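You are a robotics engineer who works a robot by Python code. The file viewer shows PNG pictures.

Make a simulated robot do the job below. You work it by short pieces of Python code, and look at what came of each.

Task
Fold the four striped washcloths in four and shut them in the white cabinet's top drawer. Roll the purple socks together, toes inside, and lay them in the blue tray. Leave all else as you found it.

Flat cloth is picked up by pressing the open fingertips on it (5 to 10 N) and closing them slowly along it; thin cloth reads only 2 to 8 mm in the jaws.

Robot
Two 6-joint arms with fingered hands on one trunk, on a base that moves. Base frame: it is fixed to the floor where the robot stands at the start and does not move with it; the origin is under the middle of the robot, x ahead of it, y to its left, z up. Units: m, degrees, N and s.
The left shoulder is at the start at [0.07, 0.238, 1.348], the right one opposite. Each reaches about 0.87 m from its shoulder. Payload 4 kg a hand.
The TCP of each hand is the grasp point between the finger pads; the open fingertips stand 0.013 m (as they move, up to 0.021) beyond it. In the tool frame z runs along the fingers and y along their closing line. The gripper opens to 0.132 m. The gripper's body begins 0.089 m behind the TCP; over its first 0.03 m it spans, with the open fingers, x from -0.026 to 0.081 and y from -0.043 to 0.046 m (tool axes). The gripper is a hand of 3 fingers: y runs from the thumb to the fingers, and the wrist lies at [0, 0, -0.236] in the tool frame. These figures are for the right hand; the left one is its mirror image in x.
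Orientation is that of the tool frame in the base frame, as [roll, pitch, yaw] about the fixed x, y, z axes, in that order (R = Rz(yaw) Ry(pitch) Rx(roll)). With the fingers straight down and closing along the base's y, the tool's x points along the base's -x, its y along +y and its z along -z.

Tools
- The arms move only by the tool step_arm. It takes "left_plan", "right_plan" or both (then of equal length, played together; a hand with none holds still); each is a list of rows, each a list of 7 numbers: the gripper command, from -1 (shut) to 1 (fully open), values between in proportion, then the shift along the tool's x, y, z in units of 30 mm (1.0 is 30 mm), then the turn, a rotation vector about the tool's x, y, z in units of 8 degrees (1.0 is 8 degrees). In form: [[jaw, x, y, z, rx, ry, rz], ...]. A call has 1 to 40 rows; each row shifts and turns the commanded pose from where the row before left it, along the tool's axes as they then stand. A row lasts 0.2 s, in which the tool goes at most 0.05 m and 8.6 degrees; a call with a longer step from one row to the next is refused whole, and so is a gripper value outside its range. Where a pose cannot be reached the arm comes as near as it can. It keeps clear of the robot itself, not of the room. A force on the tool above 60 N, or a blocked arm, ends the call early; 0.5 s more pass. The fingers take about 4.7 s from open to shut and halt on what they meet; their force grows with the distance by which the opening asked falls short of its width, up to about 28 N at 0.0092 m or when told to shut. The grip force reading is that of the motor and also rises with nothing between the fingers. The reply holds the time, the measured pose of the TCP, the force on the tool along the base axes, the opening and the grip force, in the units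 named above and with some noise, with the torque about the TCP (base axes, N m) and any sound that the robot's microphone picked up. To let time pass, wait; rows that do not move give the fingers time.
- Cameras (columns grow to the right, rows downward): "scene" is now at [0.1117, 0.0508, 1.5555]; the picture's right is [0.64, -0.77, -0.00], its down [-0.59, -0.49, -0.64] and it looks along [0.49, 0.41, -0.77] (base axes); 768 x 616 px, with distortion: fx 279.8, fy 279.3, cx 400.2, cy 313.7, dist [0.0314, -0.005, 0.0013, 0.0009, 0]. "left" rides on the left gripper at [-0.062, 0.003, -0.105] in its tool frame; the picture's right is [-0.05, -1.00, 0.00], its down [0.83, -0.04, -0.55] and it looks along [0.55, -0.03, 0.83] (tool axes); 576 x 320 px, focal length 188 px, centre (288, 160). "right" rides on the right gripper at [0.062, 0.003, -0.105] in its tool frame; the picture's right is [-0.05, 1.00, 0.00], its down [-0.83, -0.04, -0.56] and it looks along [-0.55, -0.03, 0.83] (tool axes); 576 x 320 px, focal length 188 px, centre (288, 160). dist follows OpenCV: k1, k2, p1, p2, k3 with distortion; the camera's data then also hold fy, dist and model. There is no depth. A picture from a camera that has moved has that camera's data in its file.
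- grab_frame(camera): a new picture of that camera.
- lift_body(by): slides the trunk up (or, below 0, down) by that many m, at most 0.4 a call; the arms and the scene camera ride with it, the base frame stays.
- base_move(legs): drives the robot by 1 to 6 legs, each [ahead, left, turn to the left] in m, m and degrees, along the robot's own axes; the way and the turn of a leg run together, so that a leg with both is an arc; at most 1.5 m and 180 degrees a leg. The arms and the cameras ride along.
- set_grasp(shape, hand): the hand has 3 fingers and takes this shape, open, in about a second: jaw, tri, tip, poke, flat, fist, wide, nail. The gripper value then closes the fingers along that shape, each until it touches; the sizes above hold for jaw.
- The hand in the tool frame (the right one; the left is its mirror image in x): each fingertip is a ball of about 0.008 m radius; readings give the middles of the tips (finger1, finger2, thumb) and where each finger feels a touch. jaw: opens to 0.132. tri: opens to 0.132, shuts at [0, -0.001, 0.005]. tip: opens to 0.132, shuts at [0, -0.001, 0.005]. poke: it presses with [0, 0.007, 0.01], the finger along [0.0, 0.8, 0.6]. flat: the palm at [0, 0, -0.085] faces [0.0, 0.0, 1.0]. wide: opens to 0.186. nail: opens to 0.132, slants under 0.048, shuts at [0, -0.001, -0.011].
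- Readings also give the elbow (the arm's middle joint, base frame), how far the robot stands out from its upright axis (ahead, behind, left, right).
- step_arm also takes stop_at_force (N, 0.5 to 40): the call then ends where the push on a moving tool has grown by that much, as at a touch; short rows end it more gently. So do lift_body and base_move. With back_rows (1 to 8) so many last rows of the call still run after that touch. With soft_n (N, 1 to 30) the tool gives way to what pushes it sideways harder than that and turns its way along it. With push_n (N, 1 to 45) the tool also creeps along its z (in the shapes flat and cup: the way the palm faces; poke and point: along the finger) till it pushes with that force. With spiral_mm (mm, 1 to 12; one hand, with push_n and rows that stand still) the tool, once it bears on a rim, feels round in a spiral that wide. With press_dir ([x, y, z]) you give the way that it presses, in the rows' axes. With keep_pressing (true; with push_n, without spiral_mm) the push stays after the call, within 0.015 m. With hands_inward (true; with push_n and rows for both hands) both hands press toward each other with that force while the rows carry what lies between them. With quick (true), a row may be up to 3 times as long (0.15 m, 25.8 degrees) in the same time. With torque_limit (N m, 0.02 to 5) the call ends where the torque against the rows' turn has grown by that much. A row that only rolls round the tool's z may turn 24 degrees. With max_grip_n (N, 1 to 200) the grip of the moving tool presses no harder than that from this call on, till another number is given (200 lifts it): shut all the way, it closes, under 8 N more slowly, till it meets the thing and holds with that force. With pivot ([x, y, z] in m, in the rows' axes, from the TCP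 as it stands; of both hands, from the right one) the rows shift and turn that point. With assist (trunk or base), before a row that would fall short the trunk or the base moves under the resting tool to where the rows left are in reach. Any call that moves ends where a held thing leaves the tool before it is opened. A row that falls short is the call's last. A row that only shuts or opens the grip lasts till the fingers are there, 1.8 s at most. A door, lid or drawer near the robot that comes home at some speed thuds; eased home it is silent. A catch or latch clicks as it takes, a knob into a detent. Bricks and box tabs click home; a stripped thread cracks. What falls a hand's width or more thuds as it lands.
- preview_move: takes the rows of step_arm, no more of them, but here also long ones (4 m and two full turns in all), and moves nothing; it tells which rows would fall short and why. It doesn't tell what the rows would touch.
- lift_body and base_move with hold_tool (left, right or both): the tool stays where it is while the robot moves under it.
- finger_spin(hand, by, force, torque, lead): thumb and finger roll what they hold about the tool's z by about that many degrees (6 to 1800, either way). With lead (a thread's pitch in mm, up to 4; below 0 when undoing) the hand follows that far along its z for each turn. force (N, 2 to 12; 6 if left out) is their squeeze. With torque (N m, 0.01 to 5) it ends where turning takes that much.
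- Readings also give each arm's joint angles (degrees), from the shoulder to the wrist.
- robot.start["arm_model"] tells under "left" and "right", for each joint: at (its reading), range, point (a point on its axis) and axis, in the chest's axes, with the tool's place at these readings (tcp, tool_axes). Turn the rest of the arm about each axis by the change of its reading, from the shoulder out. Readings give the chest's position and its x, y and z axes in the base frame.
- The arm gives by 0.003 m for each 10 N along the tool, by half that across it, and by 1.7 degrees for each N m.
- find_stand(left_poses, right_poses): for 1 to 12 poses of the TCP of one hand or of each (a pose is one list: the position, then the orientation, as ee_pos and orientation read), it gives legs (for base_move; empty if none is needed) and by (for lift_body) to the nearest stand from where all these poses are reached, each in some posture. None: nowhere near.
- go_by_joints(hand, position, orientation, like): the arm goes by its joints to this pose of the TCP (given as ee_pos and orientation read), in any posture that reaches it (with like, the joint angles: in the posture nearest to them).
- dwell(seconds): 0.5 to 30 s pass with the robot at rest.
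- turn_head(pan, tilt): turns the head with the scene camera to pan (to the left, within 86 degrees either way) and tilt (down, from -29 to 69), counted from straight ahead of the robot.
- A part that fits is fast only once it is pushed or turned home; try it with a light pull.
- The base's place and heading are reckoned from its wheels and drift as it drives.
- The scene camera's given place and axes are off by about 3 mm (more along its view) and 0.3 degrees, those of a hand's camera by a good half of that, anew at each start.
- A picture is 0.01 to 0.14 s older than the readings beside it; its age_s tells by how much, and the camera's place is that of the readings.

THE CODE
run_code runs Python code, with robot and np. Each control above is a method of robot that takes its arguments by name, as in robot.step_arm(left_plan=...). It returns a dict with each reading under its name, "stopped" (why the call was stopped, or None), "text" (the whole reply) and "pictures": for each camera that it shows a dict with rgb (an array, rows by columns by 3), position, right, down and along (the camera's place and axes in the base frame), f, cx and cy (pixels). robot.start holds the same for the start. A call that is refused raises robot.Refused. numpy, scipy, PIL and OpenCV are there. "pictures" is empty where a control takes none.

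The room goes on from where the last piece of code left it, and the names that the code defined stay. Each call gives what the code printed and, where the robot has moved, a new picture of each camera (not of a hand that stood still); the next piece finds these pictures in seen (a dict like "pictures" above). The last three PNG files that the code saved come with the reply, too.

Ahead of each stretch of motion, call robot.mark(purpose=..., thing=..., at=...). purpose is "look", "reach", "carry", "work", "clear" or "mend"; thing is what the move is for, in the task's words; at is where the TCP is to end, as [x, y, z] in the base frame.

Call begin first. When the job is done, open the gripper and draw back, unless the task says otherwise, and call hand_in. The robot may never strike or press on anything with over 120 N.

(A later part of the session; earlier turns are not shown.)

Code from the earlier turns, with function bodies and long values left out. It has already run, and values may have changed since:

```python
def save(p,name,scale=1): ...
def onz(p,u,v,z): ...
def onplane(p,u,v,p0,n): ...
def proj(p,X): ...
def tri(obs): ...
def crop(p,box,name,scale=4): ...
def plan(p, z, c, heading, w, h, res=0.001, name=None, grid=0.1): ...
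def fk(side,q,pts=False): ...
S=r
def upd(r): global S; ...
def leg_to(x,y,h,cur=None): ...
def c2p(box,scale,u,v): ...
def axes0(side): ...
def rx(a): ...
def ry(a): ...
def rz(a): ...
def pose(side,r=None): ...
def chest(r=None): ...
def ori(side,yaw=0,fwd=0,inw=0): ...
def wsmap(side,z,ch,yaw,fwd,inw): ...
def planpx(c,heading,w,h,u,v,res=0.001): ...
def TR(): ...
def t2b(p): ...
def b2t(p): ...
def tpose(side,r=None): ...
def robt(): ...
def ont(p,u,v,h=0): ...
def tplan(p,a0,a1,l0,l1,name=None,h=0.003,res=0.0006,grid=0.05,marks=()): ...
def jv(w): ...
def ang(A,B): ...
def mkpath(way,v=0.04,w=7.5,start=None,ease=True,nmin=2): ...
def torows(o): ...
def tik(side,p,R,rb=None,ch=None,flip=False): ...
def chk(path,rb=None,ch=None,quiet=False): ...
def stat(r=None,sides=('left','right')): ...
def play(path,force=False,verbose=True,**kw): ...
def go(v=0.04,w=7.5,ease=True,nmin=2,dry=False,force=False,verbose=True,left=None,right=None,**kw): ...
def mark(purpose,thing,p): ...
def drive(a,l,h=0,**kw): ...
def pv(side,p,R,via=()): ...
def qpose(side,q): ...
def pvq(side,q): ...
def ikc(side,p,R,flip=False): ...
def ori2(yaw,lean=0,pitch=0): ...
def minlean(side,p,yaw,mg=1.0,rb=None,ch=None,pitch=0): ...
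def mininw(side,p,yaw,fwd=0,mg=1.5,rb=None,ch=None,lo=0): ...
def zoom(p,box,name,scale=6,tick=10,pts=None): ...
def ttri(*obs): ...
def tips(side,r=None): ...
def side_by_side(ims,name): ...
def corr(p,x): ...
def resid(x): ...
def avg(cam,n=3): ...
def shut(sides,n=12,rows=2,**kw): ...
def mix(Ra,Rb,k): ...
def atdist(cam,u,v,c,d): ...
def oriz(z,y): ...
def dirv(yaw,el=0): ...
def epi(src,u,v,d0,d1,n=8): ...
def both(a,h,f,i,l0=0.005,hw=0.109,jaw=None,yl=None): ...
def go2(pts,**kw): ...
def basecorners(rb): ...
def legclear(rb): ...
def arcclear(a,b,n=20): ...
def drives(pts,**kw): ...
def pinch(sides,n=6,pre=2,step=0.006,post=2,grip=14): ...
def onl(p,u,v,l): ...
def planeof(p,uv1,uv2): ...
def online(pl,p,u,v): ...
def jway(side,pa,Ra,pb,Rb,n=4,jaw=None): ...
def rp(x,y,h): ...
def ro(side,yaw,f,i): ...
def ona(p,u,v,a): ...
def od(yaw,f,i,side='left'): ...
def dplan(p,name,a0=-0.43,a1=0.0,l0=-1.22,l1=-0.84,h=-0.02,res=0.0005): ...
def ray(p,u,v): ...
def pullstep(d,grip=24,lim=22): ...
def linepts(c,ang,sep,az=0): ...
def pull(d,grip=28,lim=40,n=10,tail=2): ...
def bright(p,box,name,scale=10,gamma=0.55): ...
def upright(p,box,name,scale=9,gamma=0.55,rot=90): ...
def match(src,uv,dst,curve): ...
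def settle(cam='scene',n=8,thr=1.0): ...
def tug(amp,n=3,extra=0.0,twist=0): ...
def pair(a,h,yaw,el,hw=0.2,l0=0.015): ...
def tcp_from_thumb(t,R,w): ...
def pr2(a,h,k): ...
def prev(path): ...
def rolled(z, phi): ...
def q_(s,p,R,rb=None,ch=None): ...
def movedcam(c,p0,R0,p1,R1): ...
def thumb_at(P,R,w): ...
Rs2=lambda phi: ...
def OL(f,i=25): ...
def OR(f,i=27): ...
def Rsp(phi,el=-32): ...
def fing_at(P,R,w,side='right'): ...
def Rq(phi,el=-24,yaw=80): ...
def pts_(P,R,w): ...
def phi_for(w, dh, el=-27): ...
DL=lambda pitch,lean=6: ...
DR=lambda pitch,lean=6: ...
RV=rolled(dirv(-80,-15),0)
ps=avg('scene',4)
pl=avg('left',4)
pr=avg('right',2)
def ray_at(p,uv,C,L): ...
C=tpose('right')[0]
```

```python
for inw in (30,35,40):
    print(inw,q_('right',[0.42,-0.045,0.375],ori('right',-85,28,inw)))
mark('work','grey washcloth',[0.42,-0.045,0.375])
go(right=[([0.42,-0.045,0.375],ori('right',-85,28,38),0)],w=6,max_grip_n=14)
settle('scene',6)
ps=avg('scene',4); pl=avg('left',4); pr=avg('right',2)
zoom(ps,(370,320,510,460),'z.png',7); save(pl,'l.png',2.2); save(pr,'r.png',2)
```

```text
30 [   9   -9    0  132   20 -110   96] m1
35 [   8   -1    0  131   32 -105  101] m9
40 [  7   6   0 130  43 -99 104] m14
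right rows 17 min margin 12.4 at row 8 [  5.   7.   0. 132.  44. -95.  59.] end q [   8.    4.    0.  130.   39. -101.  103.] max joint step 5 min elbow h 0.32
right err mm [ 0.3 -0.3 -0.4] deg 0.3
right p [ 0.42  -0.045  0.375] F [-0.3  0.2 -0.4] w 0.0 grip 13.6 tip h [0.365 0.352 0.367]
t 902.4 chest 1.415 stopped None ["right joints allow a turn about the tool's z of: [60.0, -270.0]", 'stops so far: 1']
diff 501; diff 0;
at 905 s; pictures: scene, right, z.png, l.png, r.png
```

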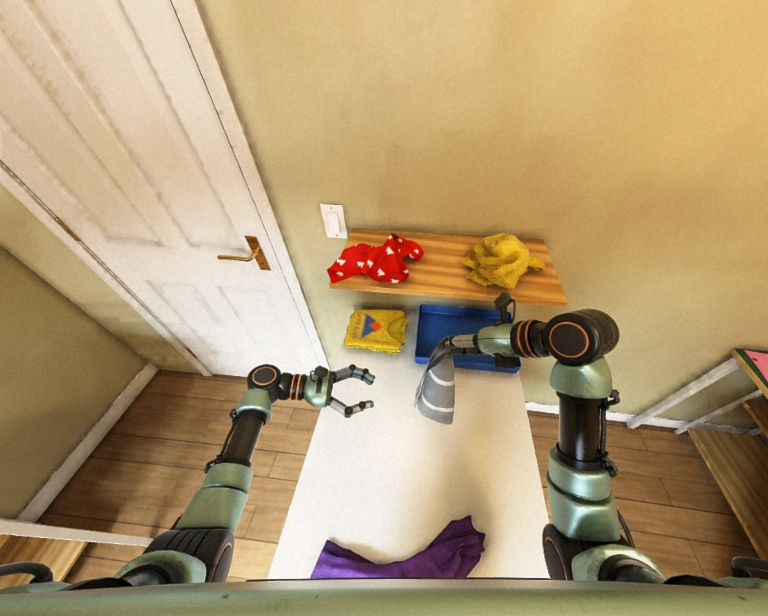

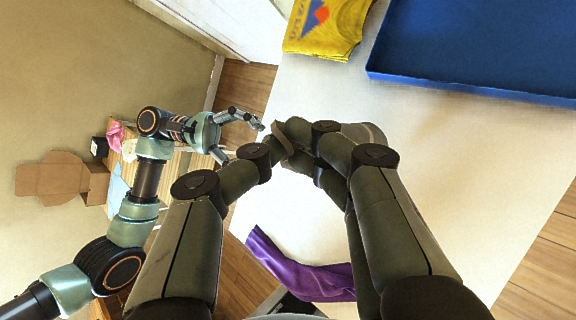

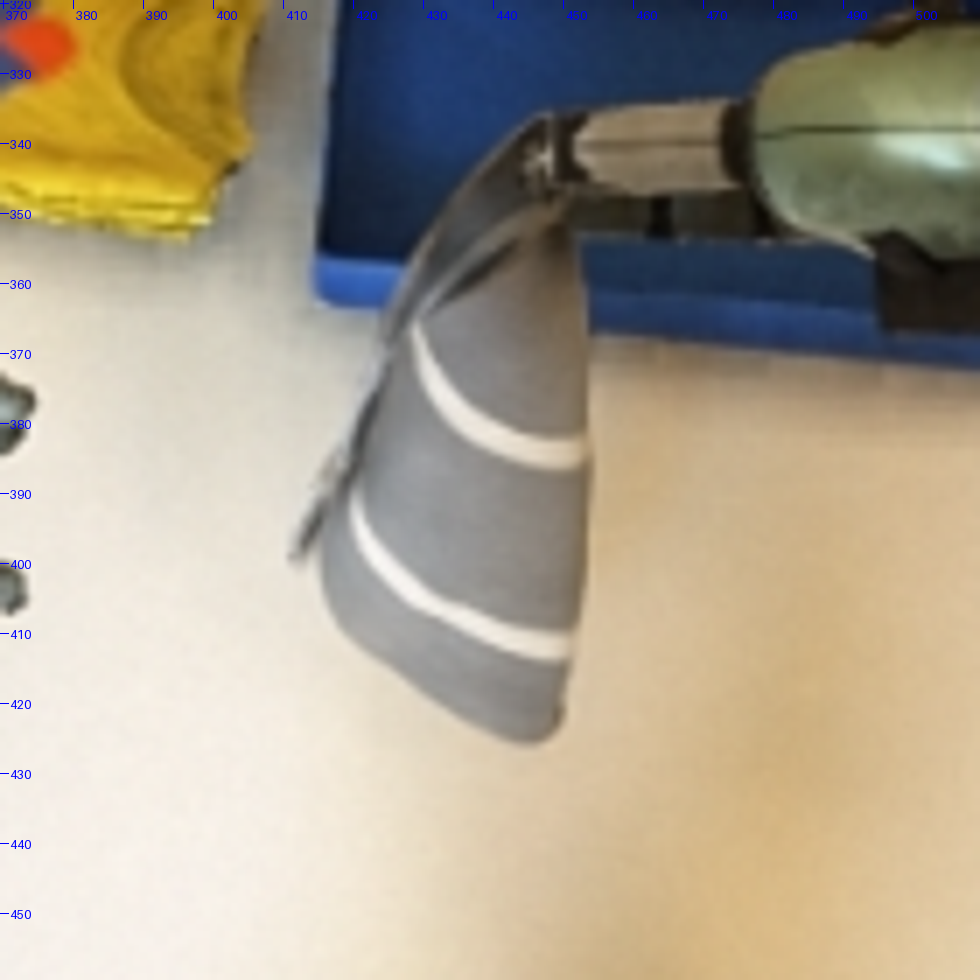

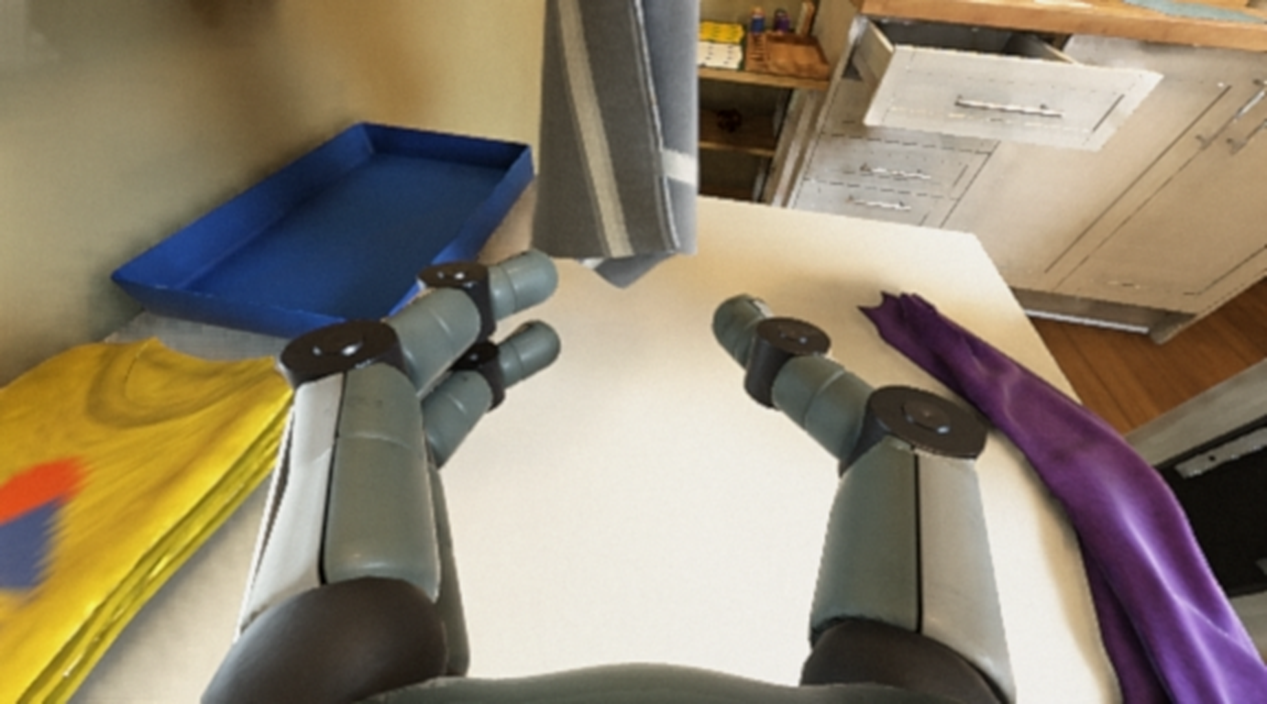

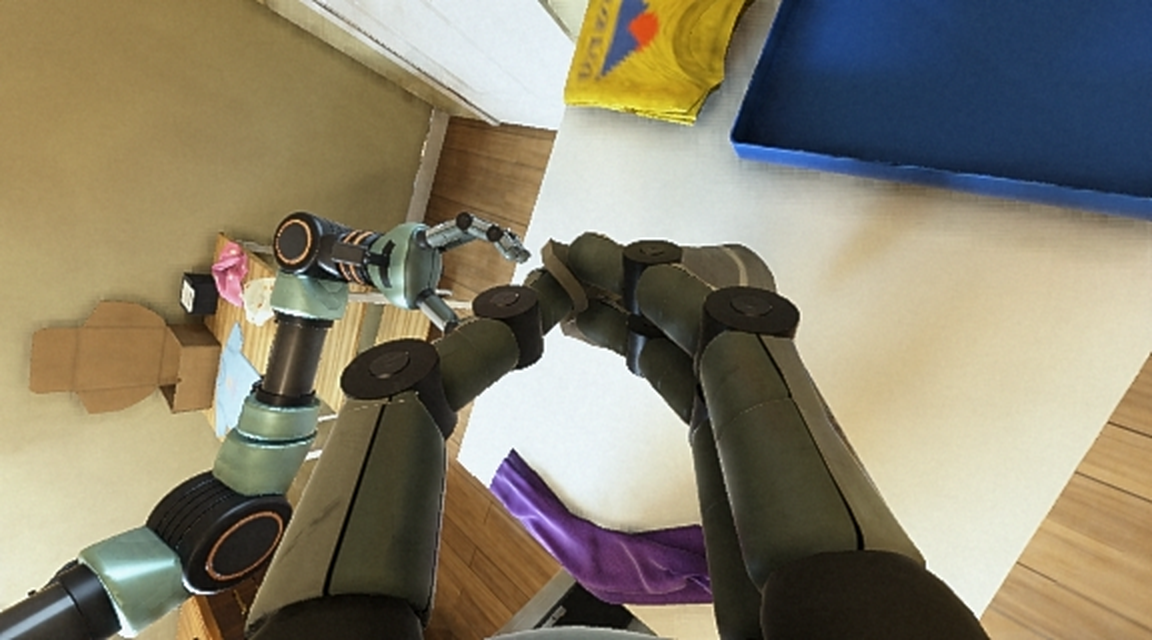

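```python
ps=avg('scene',4); pl=avg('left',4); pr=avg('right',3)
print(robt(), tpose('left'), tpose('right'))
zoom(ps,(330,230,490,480),'a.png',5)
zoom(pl,(200,0,420,220),'b.png',5)
save(pr,'c.png',2)
```

```text
[-0.069  0.011  6.9  ] (array([0.38, 0.14, 0.2 ]), array([[-0.043,  0.985,  0.168],
       [ 0.255,  0.173, -0.951],
       [-0.966,  0.002, -0.259]])) (array([ 0.42 , -0.045,  0.375]), array([[ 0.854,  0.368,  0.368],
       [ 0.073, -0.785,  0.616],
       [ 0.515, -0.499, -0.697]]))
at 905 s; pictures: a.png, b.png, c.png
```

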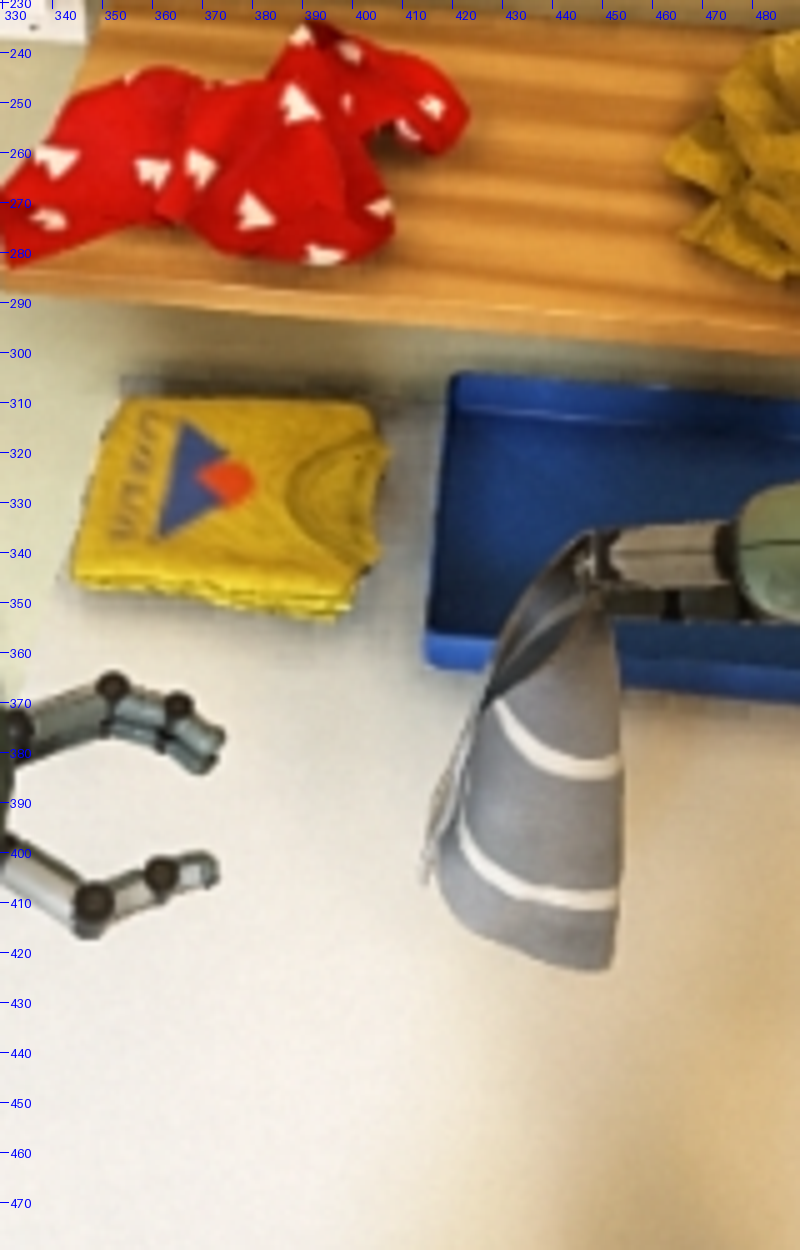

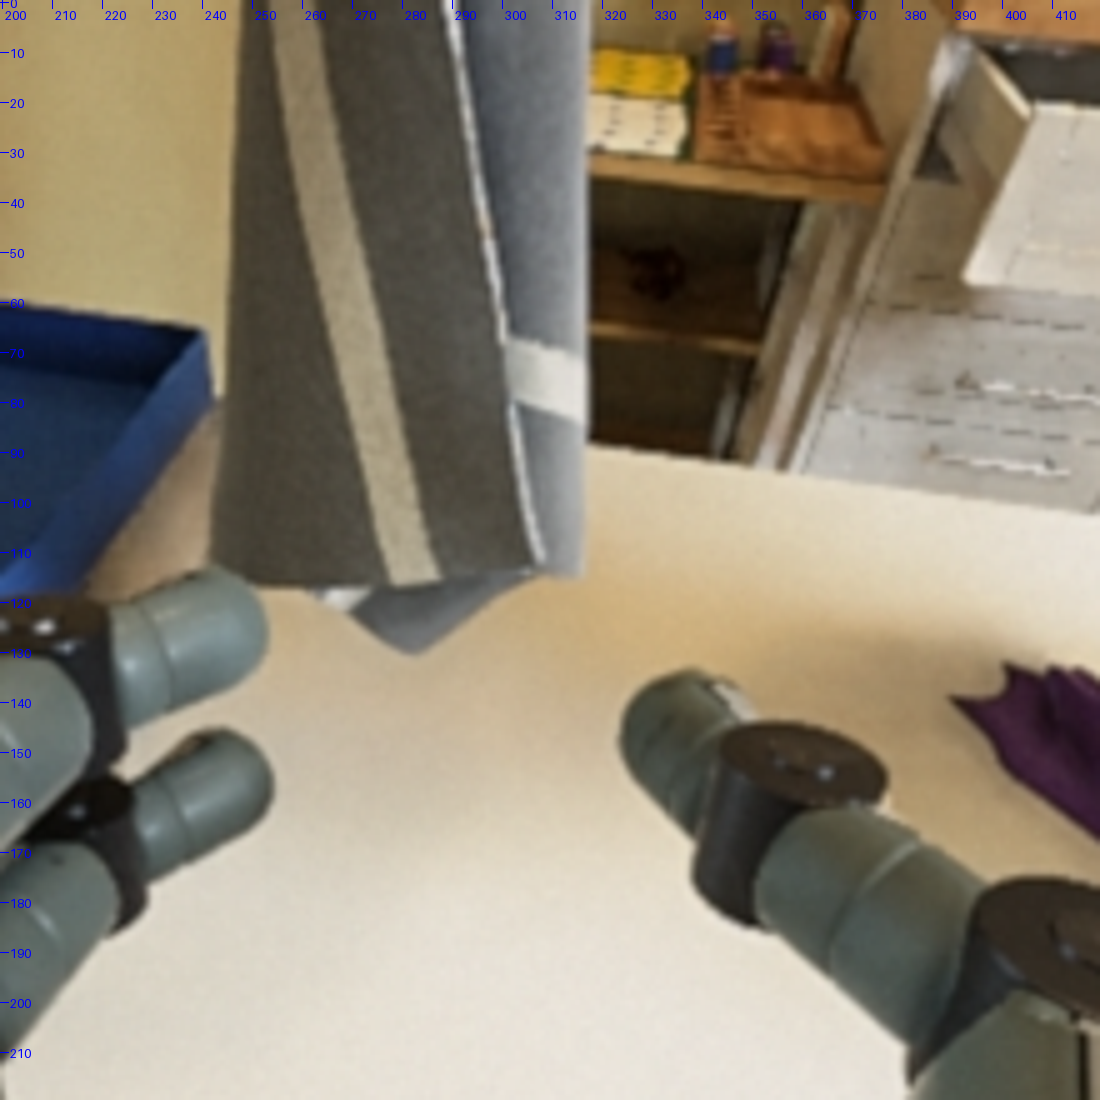

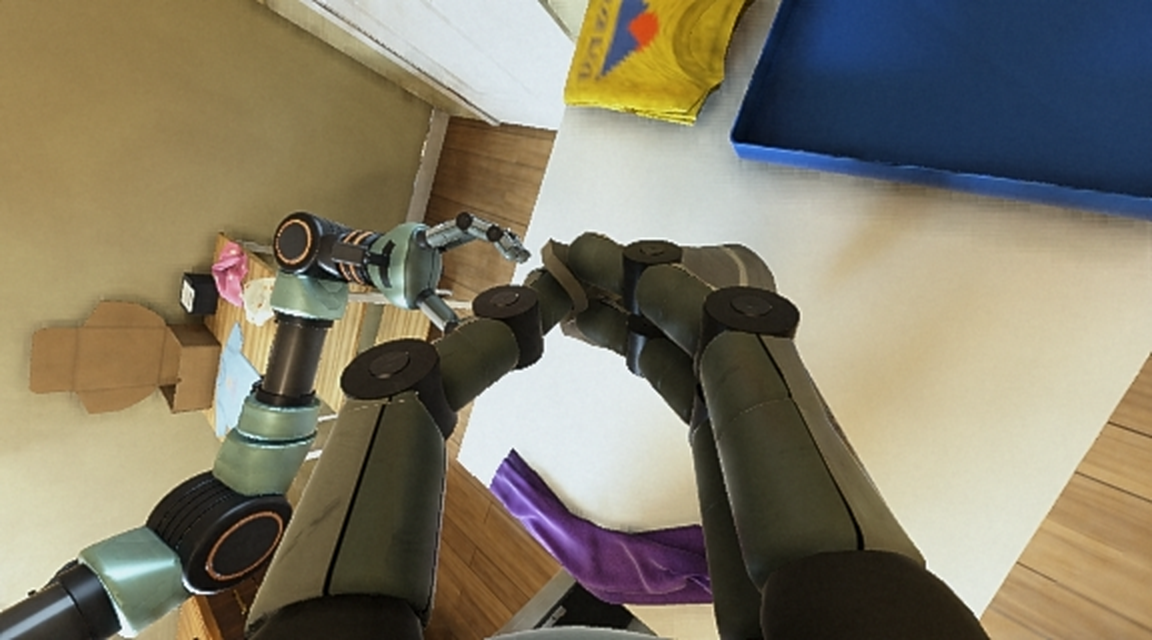

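```python
zoom(ps,(400,325,465,430),'a.png',12,5)
C=tpose('right')[0]
for su in [(414.5,405),(414.5,402),(416,400)]:
    print(su, ttri((ps,)+su,(pl,308,113)))
print('cam scene',b2t(ps['position']),'left',b2t(pl['position']))
for h in [0.10,0.12,0.14,0.16]:
    print(h,'A',ont(pl,308,113,h).round(3),'far bottom',ont(pl,242,113,h).round(3),'Bsil',ont(pl,316,114,h).round(3), 'scene A',ont(ps,414.5,405,h).round(3))
print(tips('right'),tips('left'))
```

```text
(414.5, 405) (array([0.377, 0.024, 0.151]), array([1. , 1.9]))
(414.5, 402) (array([0.38 , 0.026, 0.154]), array([2.4, 4.8]))
(416, 400) (array([0.382, 0.023, 0.154]), array([3.6, 7.2]))
cam scene [0.068 0.025 0.847] left [0.369 0.225 0.286]
0.1 A [ 0.377 -0.049  0.1  ] far bottom [ 0.484 -0.021  0.1  ] Bsil [ 0.363 -0.05   0.1  ] scene A [0.402 0.023 0.1  ]
0.12 A [ 0.376 -0.02   0.12 ] far bottom [0.471 0.005 0.12 ] Bsil [ 0.364 -0.02   0.12 ] scene A [0.393 0.023 0.12 ]
0.14 A [0.375 0.01  0.14 ] far bottom [0.459 0.032 0.14 ] Bsil [0.364 0.009 0.14 ] scene A [0.384 0.023 0.14 ]
0.16 A [0.374 0.039 0.16 ] far bottom [0.447 0.058 0.16 ] Bsil [0.365 0.039 0.16 ] scene A [0.375 0.023 0.16 ]
[[ 0.436 -0.045  0.373]
 [ 0.414 -0.047  0.36 ]
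 [ 0.419 -0.036  0.375]] [[0.412 0.138 0.211]
 [0.412 0.145 0.187]
 [0.349 0.131 0.199]]
at 905 s; pictures: a.png
```

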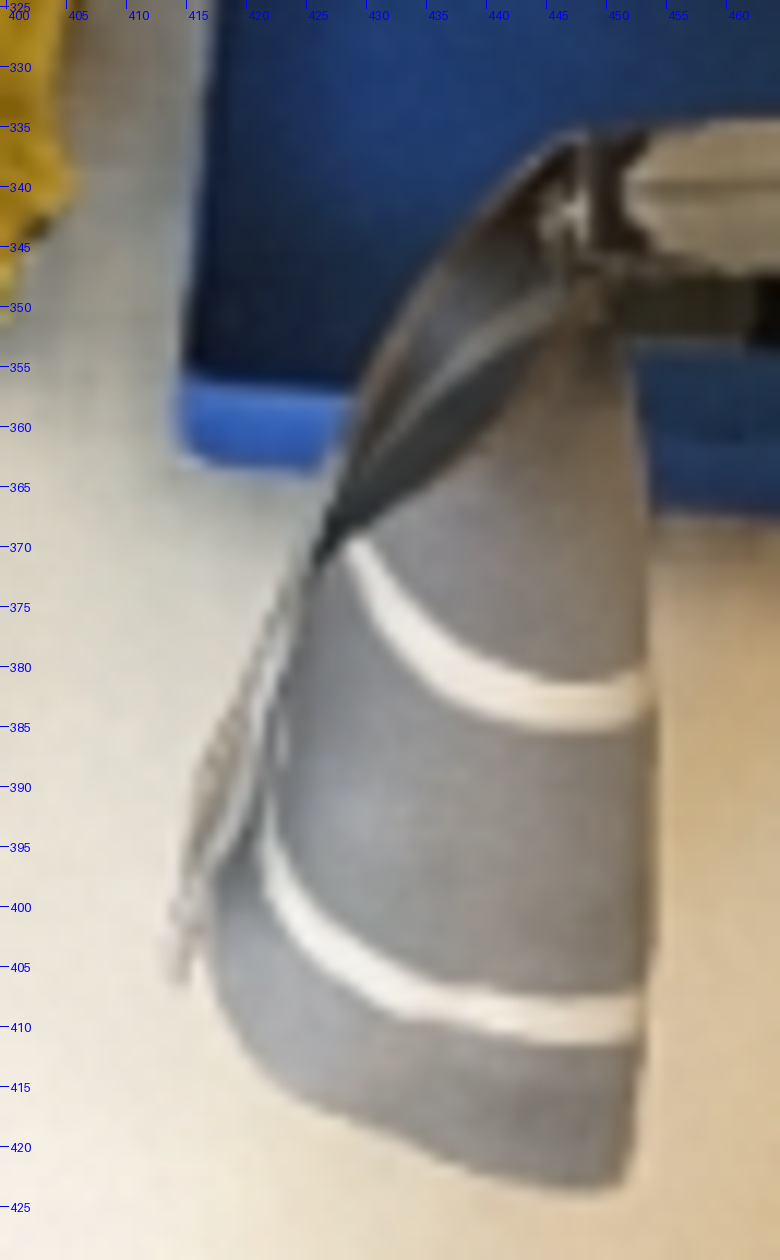

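```python
Rr=tpose('right')[1]
for dl in [0,0.03,0.06,0.09]:
    print('dl',dl,'R',q_('right',(0.42,-0.045+dl,0.375),Rr))
    for yaw in [-65,-55,-45,-35]:
        print('  ',yaw,q_('left',(0.425,-0.015+dl,0.30),rolled(dirv(yaw,-8),0)),q_('left',(0.40,0.02+dl,0.175),rolled(dirv(yaw,-8),0)))
# edge A: intersect left rays with the scene curve
cur=[(447,335),(440,341),(435,349),(430,358),(426.5,367),(423,378),(420,390),(414.5,404)]
cur=np.array(cur); tt=np.linspace(0,len(cur)-1,200); cc=np.c_[np.interp(tt,range(len(cur)),cur[:,0]),np.interp(tt,range(len(cur)),cur[:,1])]
for uv in [(288.5,0),(293,25),(297.5,50),(301,70),(304,90),(308,112)]:
    best=min(((ttri((ps,)+tuple(c),(pl,)+uv),c) for c in cc),key=lambda t:t[0][1].sum())
    print(uv,best[0][0].round(3),best[0][1],best[1].round(1))
```

```text
dl 0 R [   8    4    0  130   39 -102  103] m13
   -65 [  0 -18   0  95  62 -75   8] m-9 [  0  -8   0  74  79 -68 -14] m1
   -55 [ -7 -24   0 101  56 -67   7] m-14 [ -7 -11   0  81  79 -59 -14] m-2
   -45 [-14 -31   0 105  51 -60   3] m-22 [-13 -15   0  85  78 -50 -16] m-6
   -35 [-22 -41   0 107  48 -53  -4] m-31 [-18 -20   0  87  80 -41 -21] m-11
dl 0.03 R [   8   -8    0  129   28 -105   96] m1
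   -65 [  1 -13   0  96  67 -74   9] m-3 [  0  -4   0  75  83 -69 -13] m5
   -55 [ -6 -18   0 102  61 -67  10] m-8 [ -6  -7   0  81  82 -60 -13] m2
   -45 [-13 -25   0 107  55 -60   7] m-15 [-12 -11   0  86  82 -51 -14] m-1
   -35 [-20 -34   0 109  51 -53   2] m-25 [-17 -16   0  89  83 -42 -19] m-7
dl 0.06 R [   8  -20    0  128   17 -107   89] m-10
   -65 [  1  -7   0  96  72 -74  10] m2 [  1   0   0  74  86 -70 -13] m9
   -55 [ -6 -11   0 103  66 -66  12] m-2 [ -6  -3   0  81  86 -61 -12] m7
   -45 [-12 -18   0 108  60 -59  11] m-9 [-12  -6   0  86  86 -51 -13] m3
   -35 [-18 -27   0 111  54 -52   7] m-17 [-17 -11   0  90  86 -42 -17] m-2
dl 0.09 R [   7  -30    0  126    7 -105   81] m-21
   -65 [  2  -2   0  96  77 -74  11] m8 [  2   4   0  73  90 -72 -13] m13
   -55 [ -5  -5   0 103  72 -65  13] m4 [ -5   2   0  81  91 -61 -12] m11
   -45 [-11 -11   0 108  65 -57  14] m-2 [-11  -2   0  86  90 -51 -13] m8
   -35 [-17 -19   0 112  58 -50  12] m-10 [-16  -6   0  90  90 -42 -15] m3
(288.5, 0) [0.408 0.008 0.254] [0.1 0.2] [423.8 375.6]
(293, 25) [0.402 0.01  0.236] [0.1 0.3] [422.2 381.3]
(297.5, 50) [0.395 0.013 0.215] [0.1 0.2] [420.5 388.1]
(301, 70) [0.389 0.016 0.197] [0.1 0.2] [418.6 393.7]
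(304, 90) [0.383 0.02  0.177] [0.1 0.2] [416.4 399.1]
(308, 112) [0.378 0.024 0.153] [1.3 2.6] [414.5 404. ]
at 905 s; pictures: none, as the robot has not moved
```

```python
def mg(s,p,R,rb=None,ch=None):
    q,m,e=tik(s,p,R,rb,ch); return -99 if q is None else round(m)
for ch in [1.415,1.48]:
  for da in [0,0.05]:
    for dl in [0.02,0.04,0.06]:
        row=[mg('right',(0.42+da,-0.045+dl,0.375),Rr,None,ch)]
        for yaw,el in [(-65,-8),(-55,-8),(-55,5),(-45,5)]:
            row.append((mg('left',(0.425+da,-0.01+dl,0.29),rolled(dirv(yaw,el),0),None,ch),mg('left',(0.40+da,0.02+dl,0.175),rolled(dirv(yaw,el),0),None,ch)))
        print(ch,da,dl,row)
```

```text
1.415 0 0.02 [5, (-4, 4), (-9, 1), (-6, 3), (-11, -1)]
1.415 0 0.04 [-3, (0, 6), (-5, 4), (-2, 5), (-7, 2)]
1.415 0 0.06 [-10, (3, 9), (-1, 7), (1, 7), (-4, 4)]
1.415 0.05 0.02 [8, (-3, 4), (-7, 1), (-4, 3), (-9, 0)]
1.415 0.05 0.04 [2, (0, 6), (-4, 4), (-2, 5), (-6, 2)]
1.415 0.05 0.06 [-3, (3, 8), (0, 6), (1, 7), (-3, 4)]
1.48 0 0.02 [6, (-1, 5), (-5, 3), (-3, 4), (-7, 1)]
1.48 0 0.04 [-1, (1, 7), (-2, 5), (0, 6), (-4, 3)]
1.48 0 0.06 [-8, (4, 9), (1, 7), (3, 8), (-1, 5)]
1.48 0.05 0.02 [8, (-1, 6), (-4, 3), (-2, -99), (-6, 2)]
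1.48 0.05 0.04 [3, (2, 8), (-1, 5), (0, -99), (-3, 3)]
1.48 0.05 0.06 [-2, (4, 10), (1, 7), (3, -99), (-1, 5)]
at 905 s; pictures: none, as the robot has not moved
```

```python
RA=rolled(dirv(-62,-5),0)
mark('reach','grey striped washcloth',(0.47,0.03,0.30))
r=upd(robot.lift_body(by=0.06,hold_tool='right')); print(r['stopped'],S['chest position'][2],tpose('left')[0],tpose('right')[0])
go(left=[((0.434,0.098,0.30),RA,0.036)],right=[((0.46,-0.007,0.375),Rr,None)],v=0.015)
ps=settle('scene',4); pl=avg('left',4)
zoom(ps,(340,290,480,430),'a.png',7)
zoom(pl,(150,0,430,260),'b.png',4)
```

```text
None 1.4756 [0.38 0.14 0.26] [ 0.42  -0.045  0.374]
left rows 8 min margin 10.7 at row 8 [  3.   1.   0.  82.  88. -69.  -4.] end q [  3.   1.   0.  82.  88. -69.  -4.] max joint step 3 min elbow h 0.38
right rows 8 min margin 2.6 at row 8 [  8.  -7.   0. 116.  28. -93.  91.] end q [  8.  -7.   0. 116.  28. -93.  91.] max joint step 2 min elbow h 0.38
left err mm [ 0.1 -0.1  0.1] deg 0.1
right err mm [-0.2 -0.1  0.1] deg 0.2
left p [0.434 0.098 0.3  ] F [ 2.5  2.8 -0.5] w 0.0361 grip 0.1 tip h [0.303 0.28  0.292]
right p [ 0.46  -0.007  0.375] F [-0.3  0.2 -0.5] w 0.0 grip 13.9 tip h [0.365 0.353 0.368]
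t 908.1 chest 1.475 stopped None ["left joints allow a turn about the tool's z of: [170.0, -170.0]", "right joints allow a turn about the tool's z of: [80.0, -260.0]", 'stops so far: 1']
diff 4; Traceback (most recent call last):
  File "code351", line 6, in <module>
    zoom(ps,(340,290,480,430),'a.png',7)
    ~~~~^^^^^^^^^^^^^^^^^^^^^^^^^^^^^^^^
  File "code27", line 4, in zoom
    im=Image.fromarray(np.asarray(p['rgb']).astype(np.uint8)).crop(box)
                                  ~^^^^^^^
TypeError: 'NoneType' object is not subscriptable
at 909 s; pictures: scene, right, left
```

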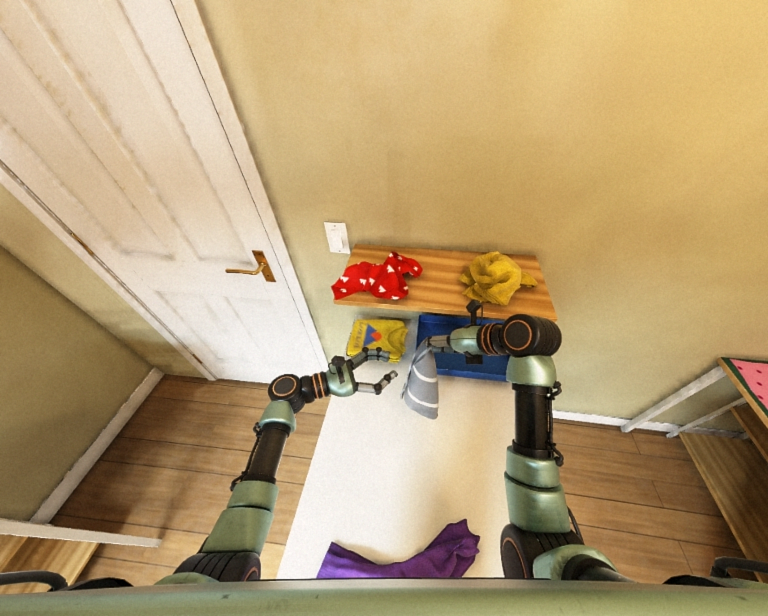

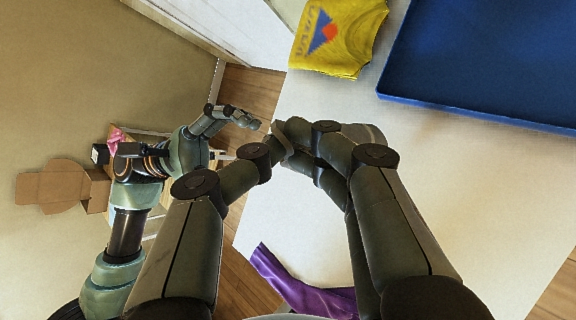

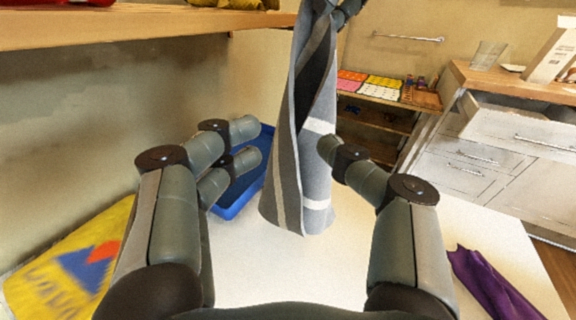

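```python
ps=avg('scene',4); pl=avg('left',4)
zoom(ps,(385,325,455,425),'a.png',11,5)
zoom(pl,(220,0,380,250),'b.png',5)
```

```text
at 913 s; pictures: a.png, b.png
```

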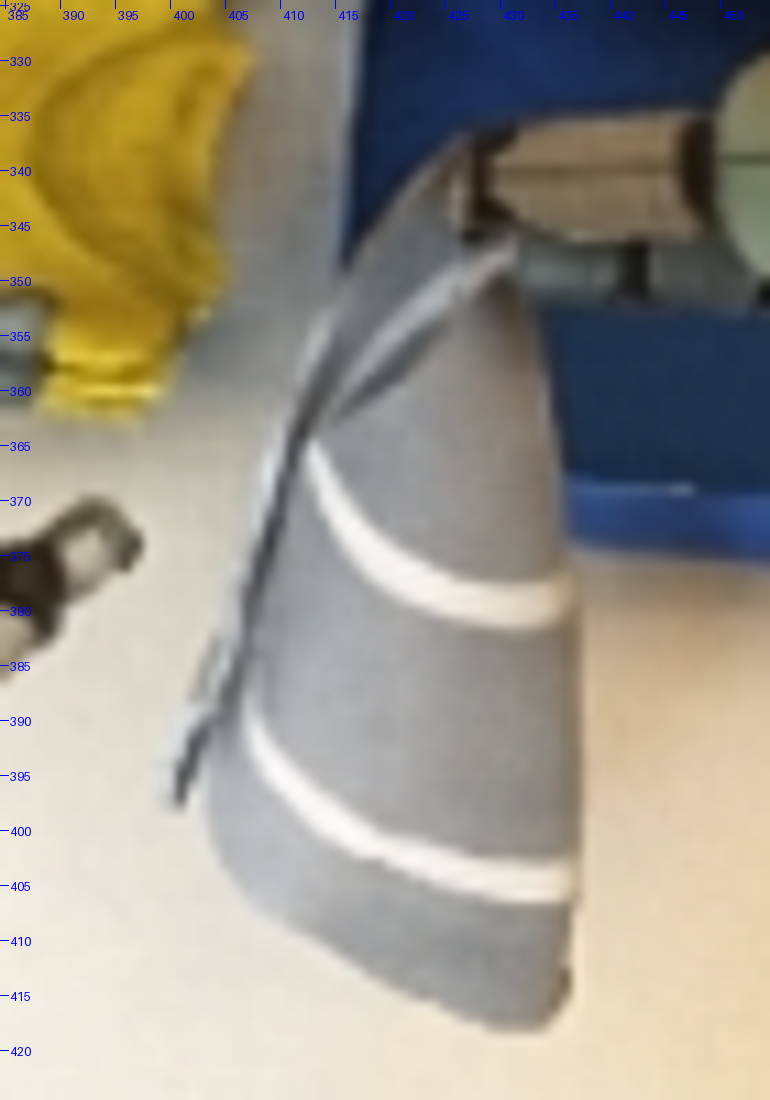

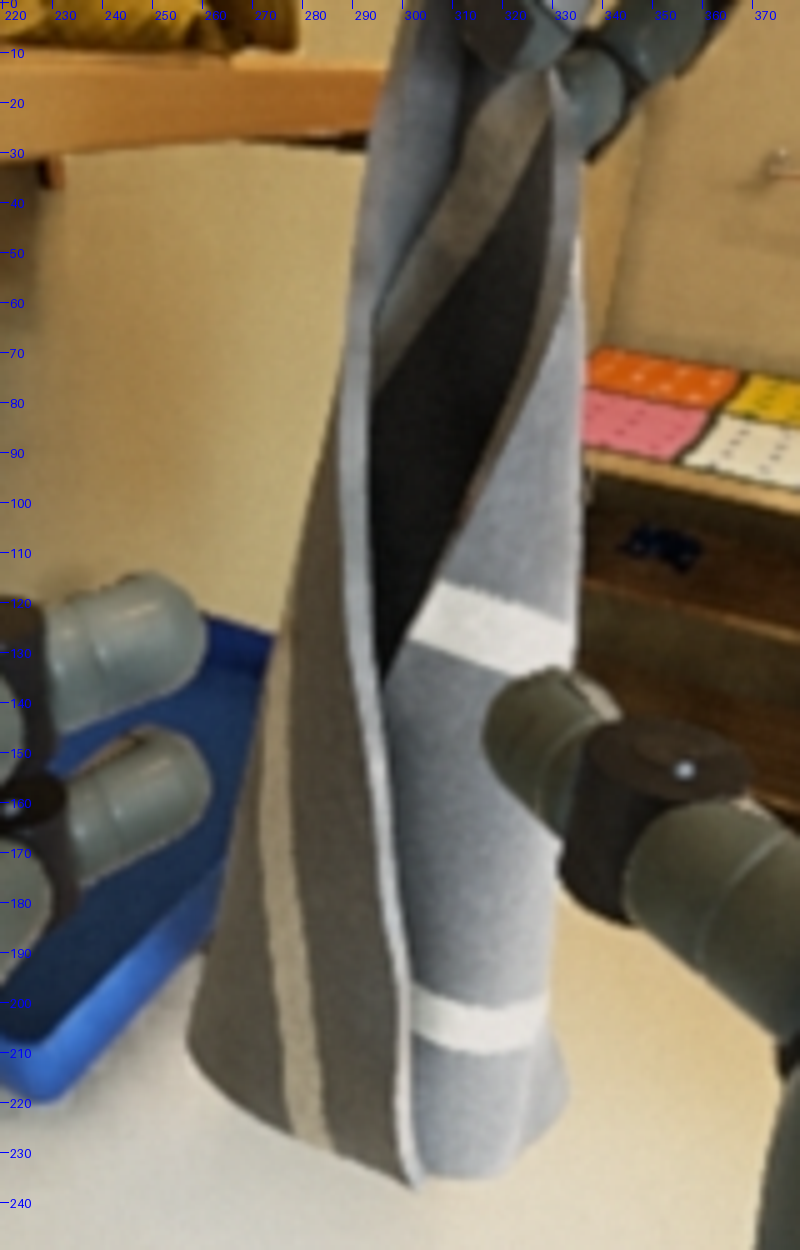

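```python
def curve3(cur,uvs,pa,pb):
    cur=np.array(cur,float); tt=np.linspace(0,len(cur)-1,200); cc=np.c_[np.interp(tt,range(len(cur)),cur[:,0]),np.interp(tt,range(len(cur)),cur[:,1])]
    out=[]
    for uv in uvs:
        best=min(((ttri((pa,)+tuple(c),(pb,)+uv),c) for c in cc),key=lambda t:t[0][1].sum())
        print(uv,best[0][0].round(3),best[0][1],best[1].round(1)); out.append(best[0][0])
    return np.array(out)
print('A'); EA=curve3([(427,336),(421,342),(416.5,349),(413,357),(410,366),(407.5,376),(405,386),(400.5,398)],[(297,20),(293,45),(291,70),(290,95),(291.5,120),(294,145),(297,170),(299.5,195),(300.5,220),(302.5,236.5)],ps,pl)
print('B'); EB=curve3([(431,349),(425,354),(420,359),(413,364),(410,368)],[(332,30),(331,50),(327,67),(320,85),(312,103),(303,123)],ps,pl)
```

```text
A
(297, 20) [0.473 0.019 0.363] [0.  0.1] [422.4 340.6]
(293, 45) [0.472 0.025 0.347] [0.  0.1] [419.2 344.8]
(291, 70) [0.47  0.031 0.329] [0.  0.1] [416.2 349.6]
(290, 95) [0.467 0.036 0.31 ] [0.  0.1] [414.  354.7]
(291.5, 120) [0.462 0.041 0.288] [0.1 0.2] [411.8 360.7]
(294, 145) [0.455 0.045 0.265] [0.  0.1] [409.5 367.9]
(297, 170) [0.447 0.049 0.238] [0.1 0.2] [407.7 375.2]
(299.5, 195) [0.439 0.053 0.207] [0.1 0.2] [405.7 383.3]
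(300.5, 220) [0.431 0.059 0.173] [0. 0.] [402.9 391.7]
(302.5, 236.5) [0.424 0.064 0.15 ] [0. 0.] [400.7 397.6]
B
(332, 30) [0.448 0.002 0.358] [0. 0.] [428.3 351.2]
(331, 50) [0.443 0.013 0.345] [0. 0.] [423.4 355.6]
(327, 67) [0.442 0.019 0.334] [0.  0.1] [420.7 358.3]
(320, 85) [0.444 0.025 0.32 ] [0.  0.1] [417.8 360.6]
(312, 103) [0.447 0.032 0.306] [0. 0.] [415.  362.6]
(303, 123) [0.451 0.038 0.287] [0. 0.] [412.4 364.9]
at 913 s; pictures: none, as the robot has not moved
```

```python
z=RA[:,2]; y=RA[:,1]
G=np.array([0.457,0.030,0.322])
p1=thumb_at(G-0.02*z,RA,0.024); p2=thumb_at(G+0.015*z,RA,0.024)
print(p1,p2)
mark('reach','grey striped washcloth',p2)
go(left=[(p1,RA,0.024),(p2,RA,0.024)],v=[0.016,0.009])
ps=avg('scene',3); pl=avg('left',3)
zoom(ps,(370,315,455,425),'a.png',9,5)
zoom(pl,(200,0,400,300),'b.png',4)
```

```text
[0.464 0.061 0.324] [0.481 0.03  0.321]
left rows 10 min margin 0.6 at row 10 [ 10.  -9.   0.  77.  78. -67.  -2.] end q [ 10.  -9.   0.  77.  78. -67.  -2.] max joint step 2 min elbow h 0.38
left err mm [-0.3  0.2 -0.4] deg 0.1
left p [0.48  0.03  0.321] F [ 2.4  3.  -0.6] w 0.0244 grip 0.1 tip h [0.325 0.3   0.312]
t 915.4 chest 1.475 stopped None ["left joints allow a turn about the tool's z of: [170.0, -170.0]", 'stops so far: 1']
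at 916 s; pictures: scene, left, a.png, b.png
```

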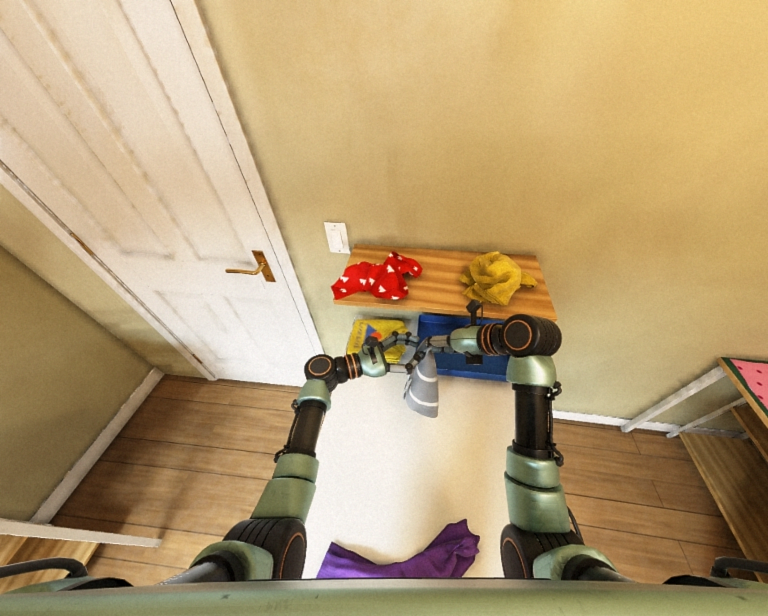

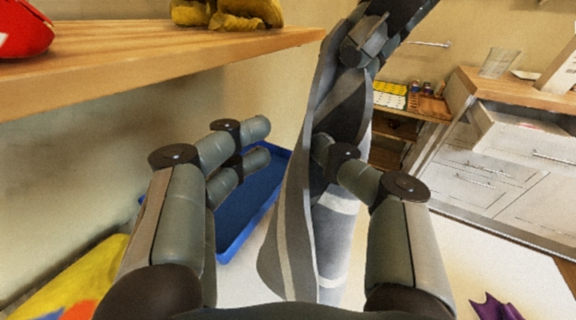

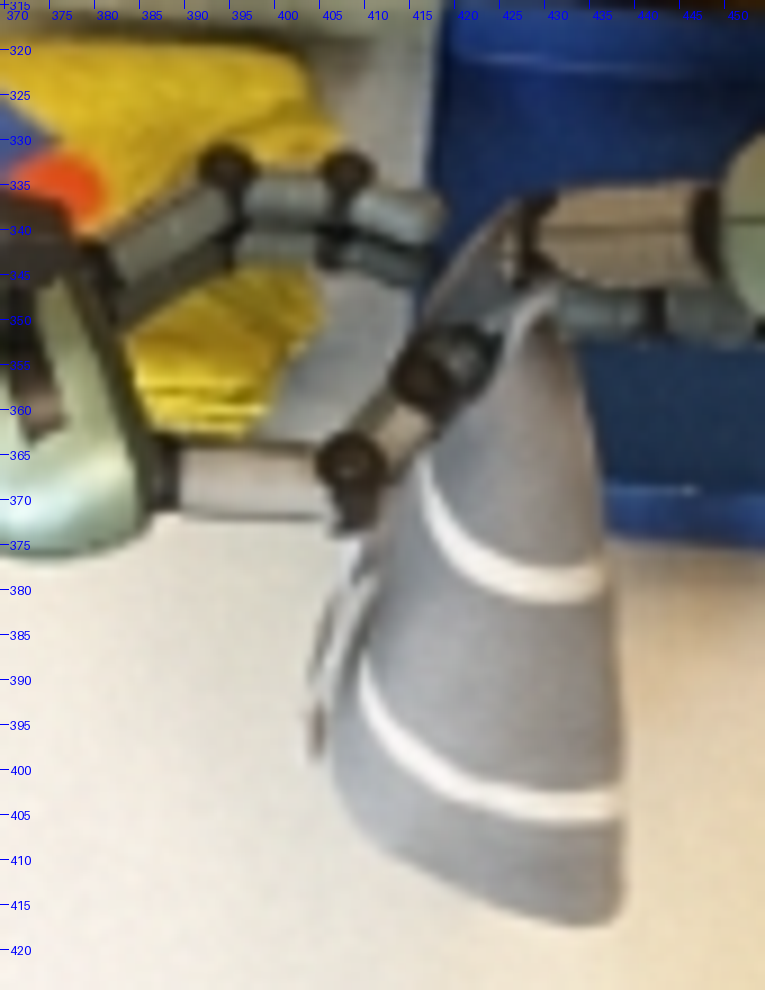

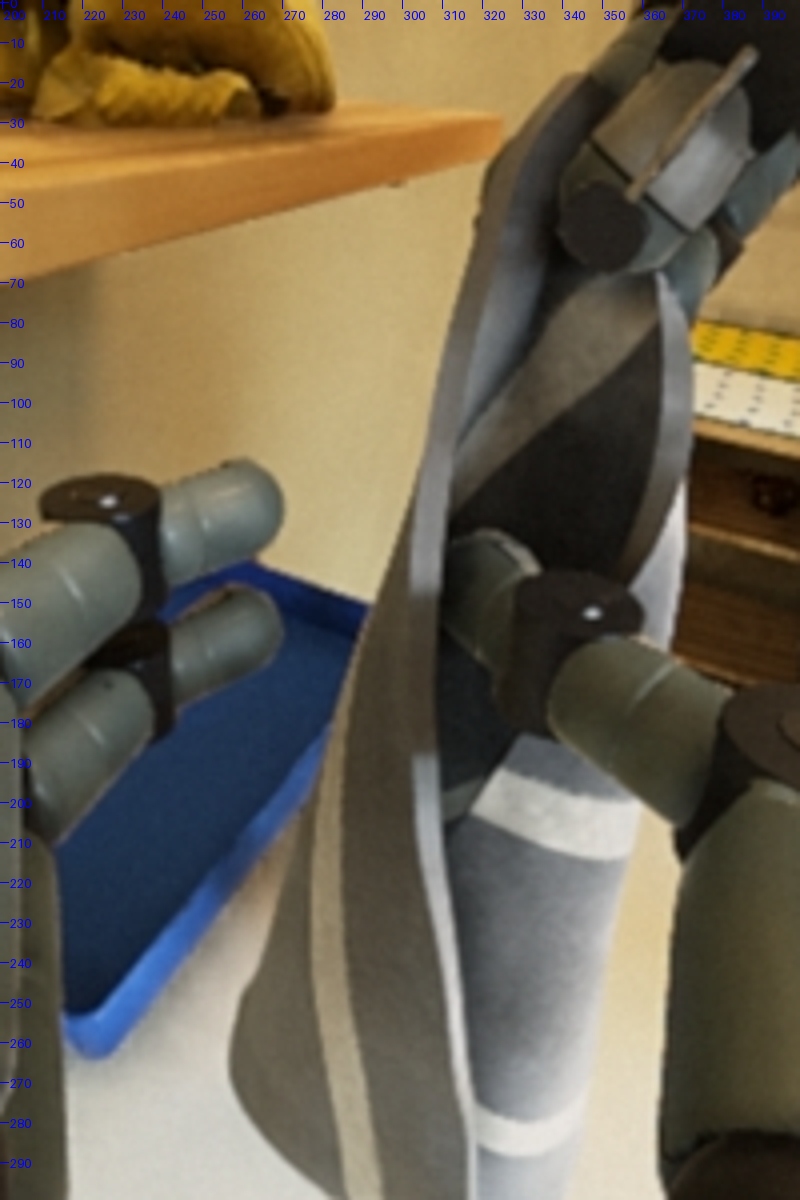

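```python
RA2=rolled(dirv(-56,-5),0)
pa=thumb_at((0.468,0.022,0.295),RA,0.015); pb=thumb_at((0.461,0.036,0.235),RA2,0.014)
print(pa,pb)
mark('reach','grey striped washcloth',pb)
go(left=[(pa,RA,0.015),(pb,RA2,0.014)],v=0.011)
ps=avg('scene',3); pl=avg('left',3)
zoom(ps,(370,315,455,425),'a.png',9,5)
zoom(pl,(200,0,400,320),'b.png',4)
```

```text
[0.481 0.033 0.295] [0.472 0.048 0.235]
left rows 10 min margin 0.8 at row 1 [ 10.  -9.   0.  76.  78. -66.  -3.] end q [  9.  -6.   0.  62.  89. -60. -19.] max joint step 3 min elbow h 0.39
left err mm [-0.6 -0.4 -0.4] deg 0.5
left p [0.471 0.048 0.235] F [ 2.4  2.7 -0.3] w 0.0146 grip 0.1 tip h [0.238 0.214 0.226]
t 918.9 chest 1.475 stopped None ["left joints allow a turn about the tool's z of: [150.0, -190.0]", 'stops so far: 1']
at 920 s; pictures: scene, left, a.png, b.png
```

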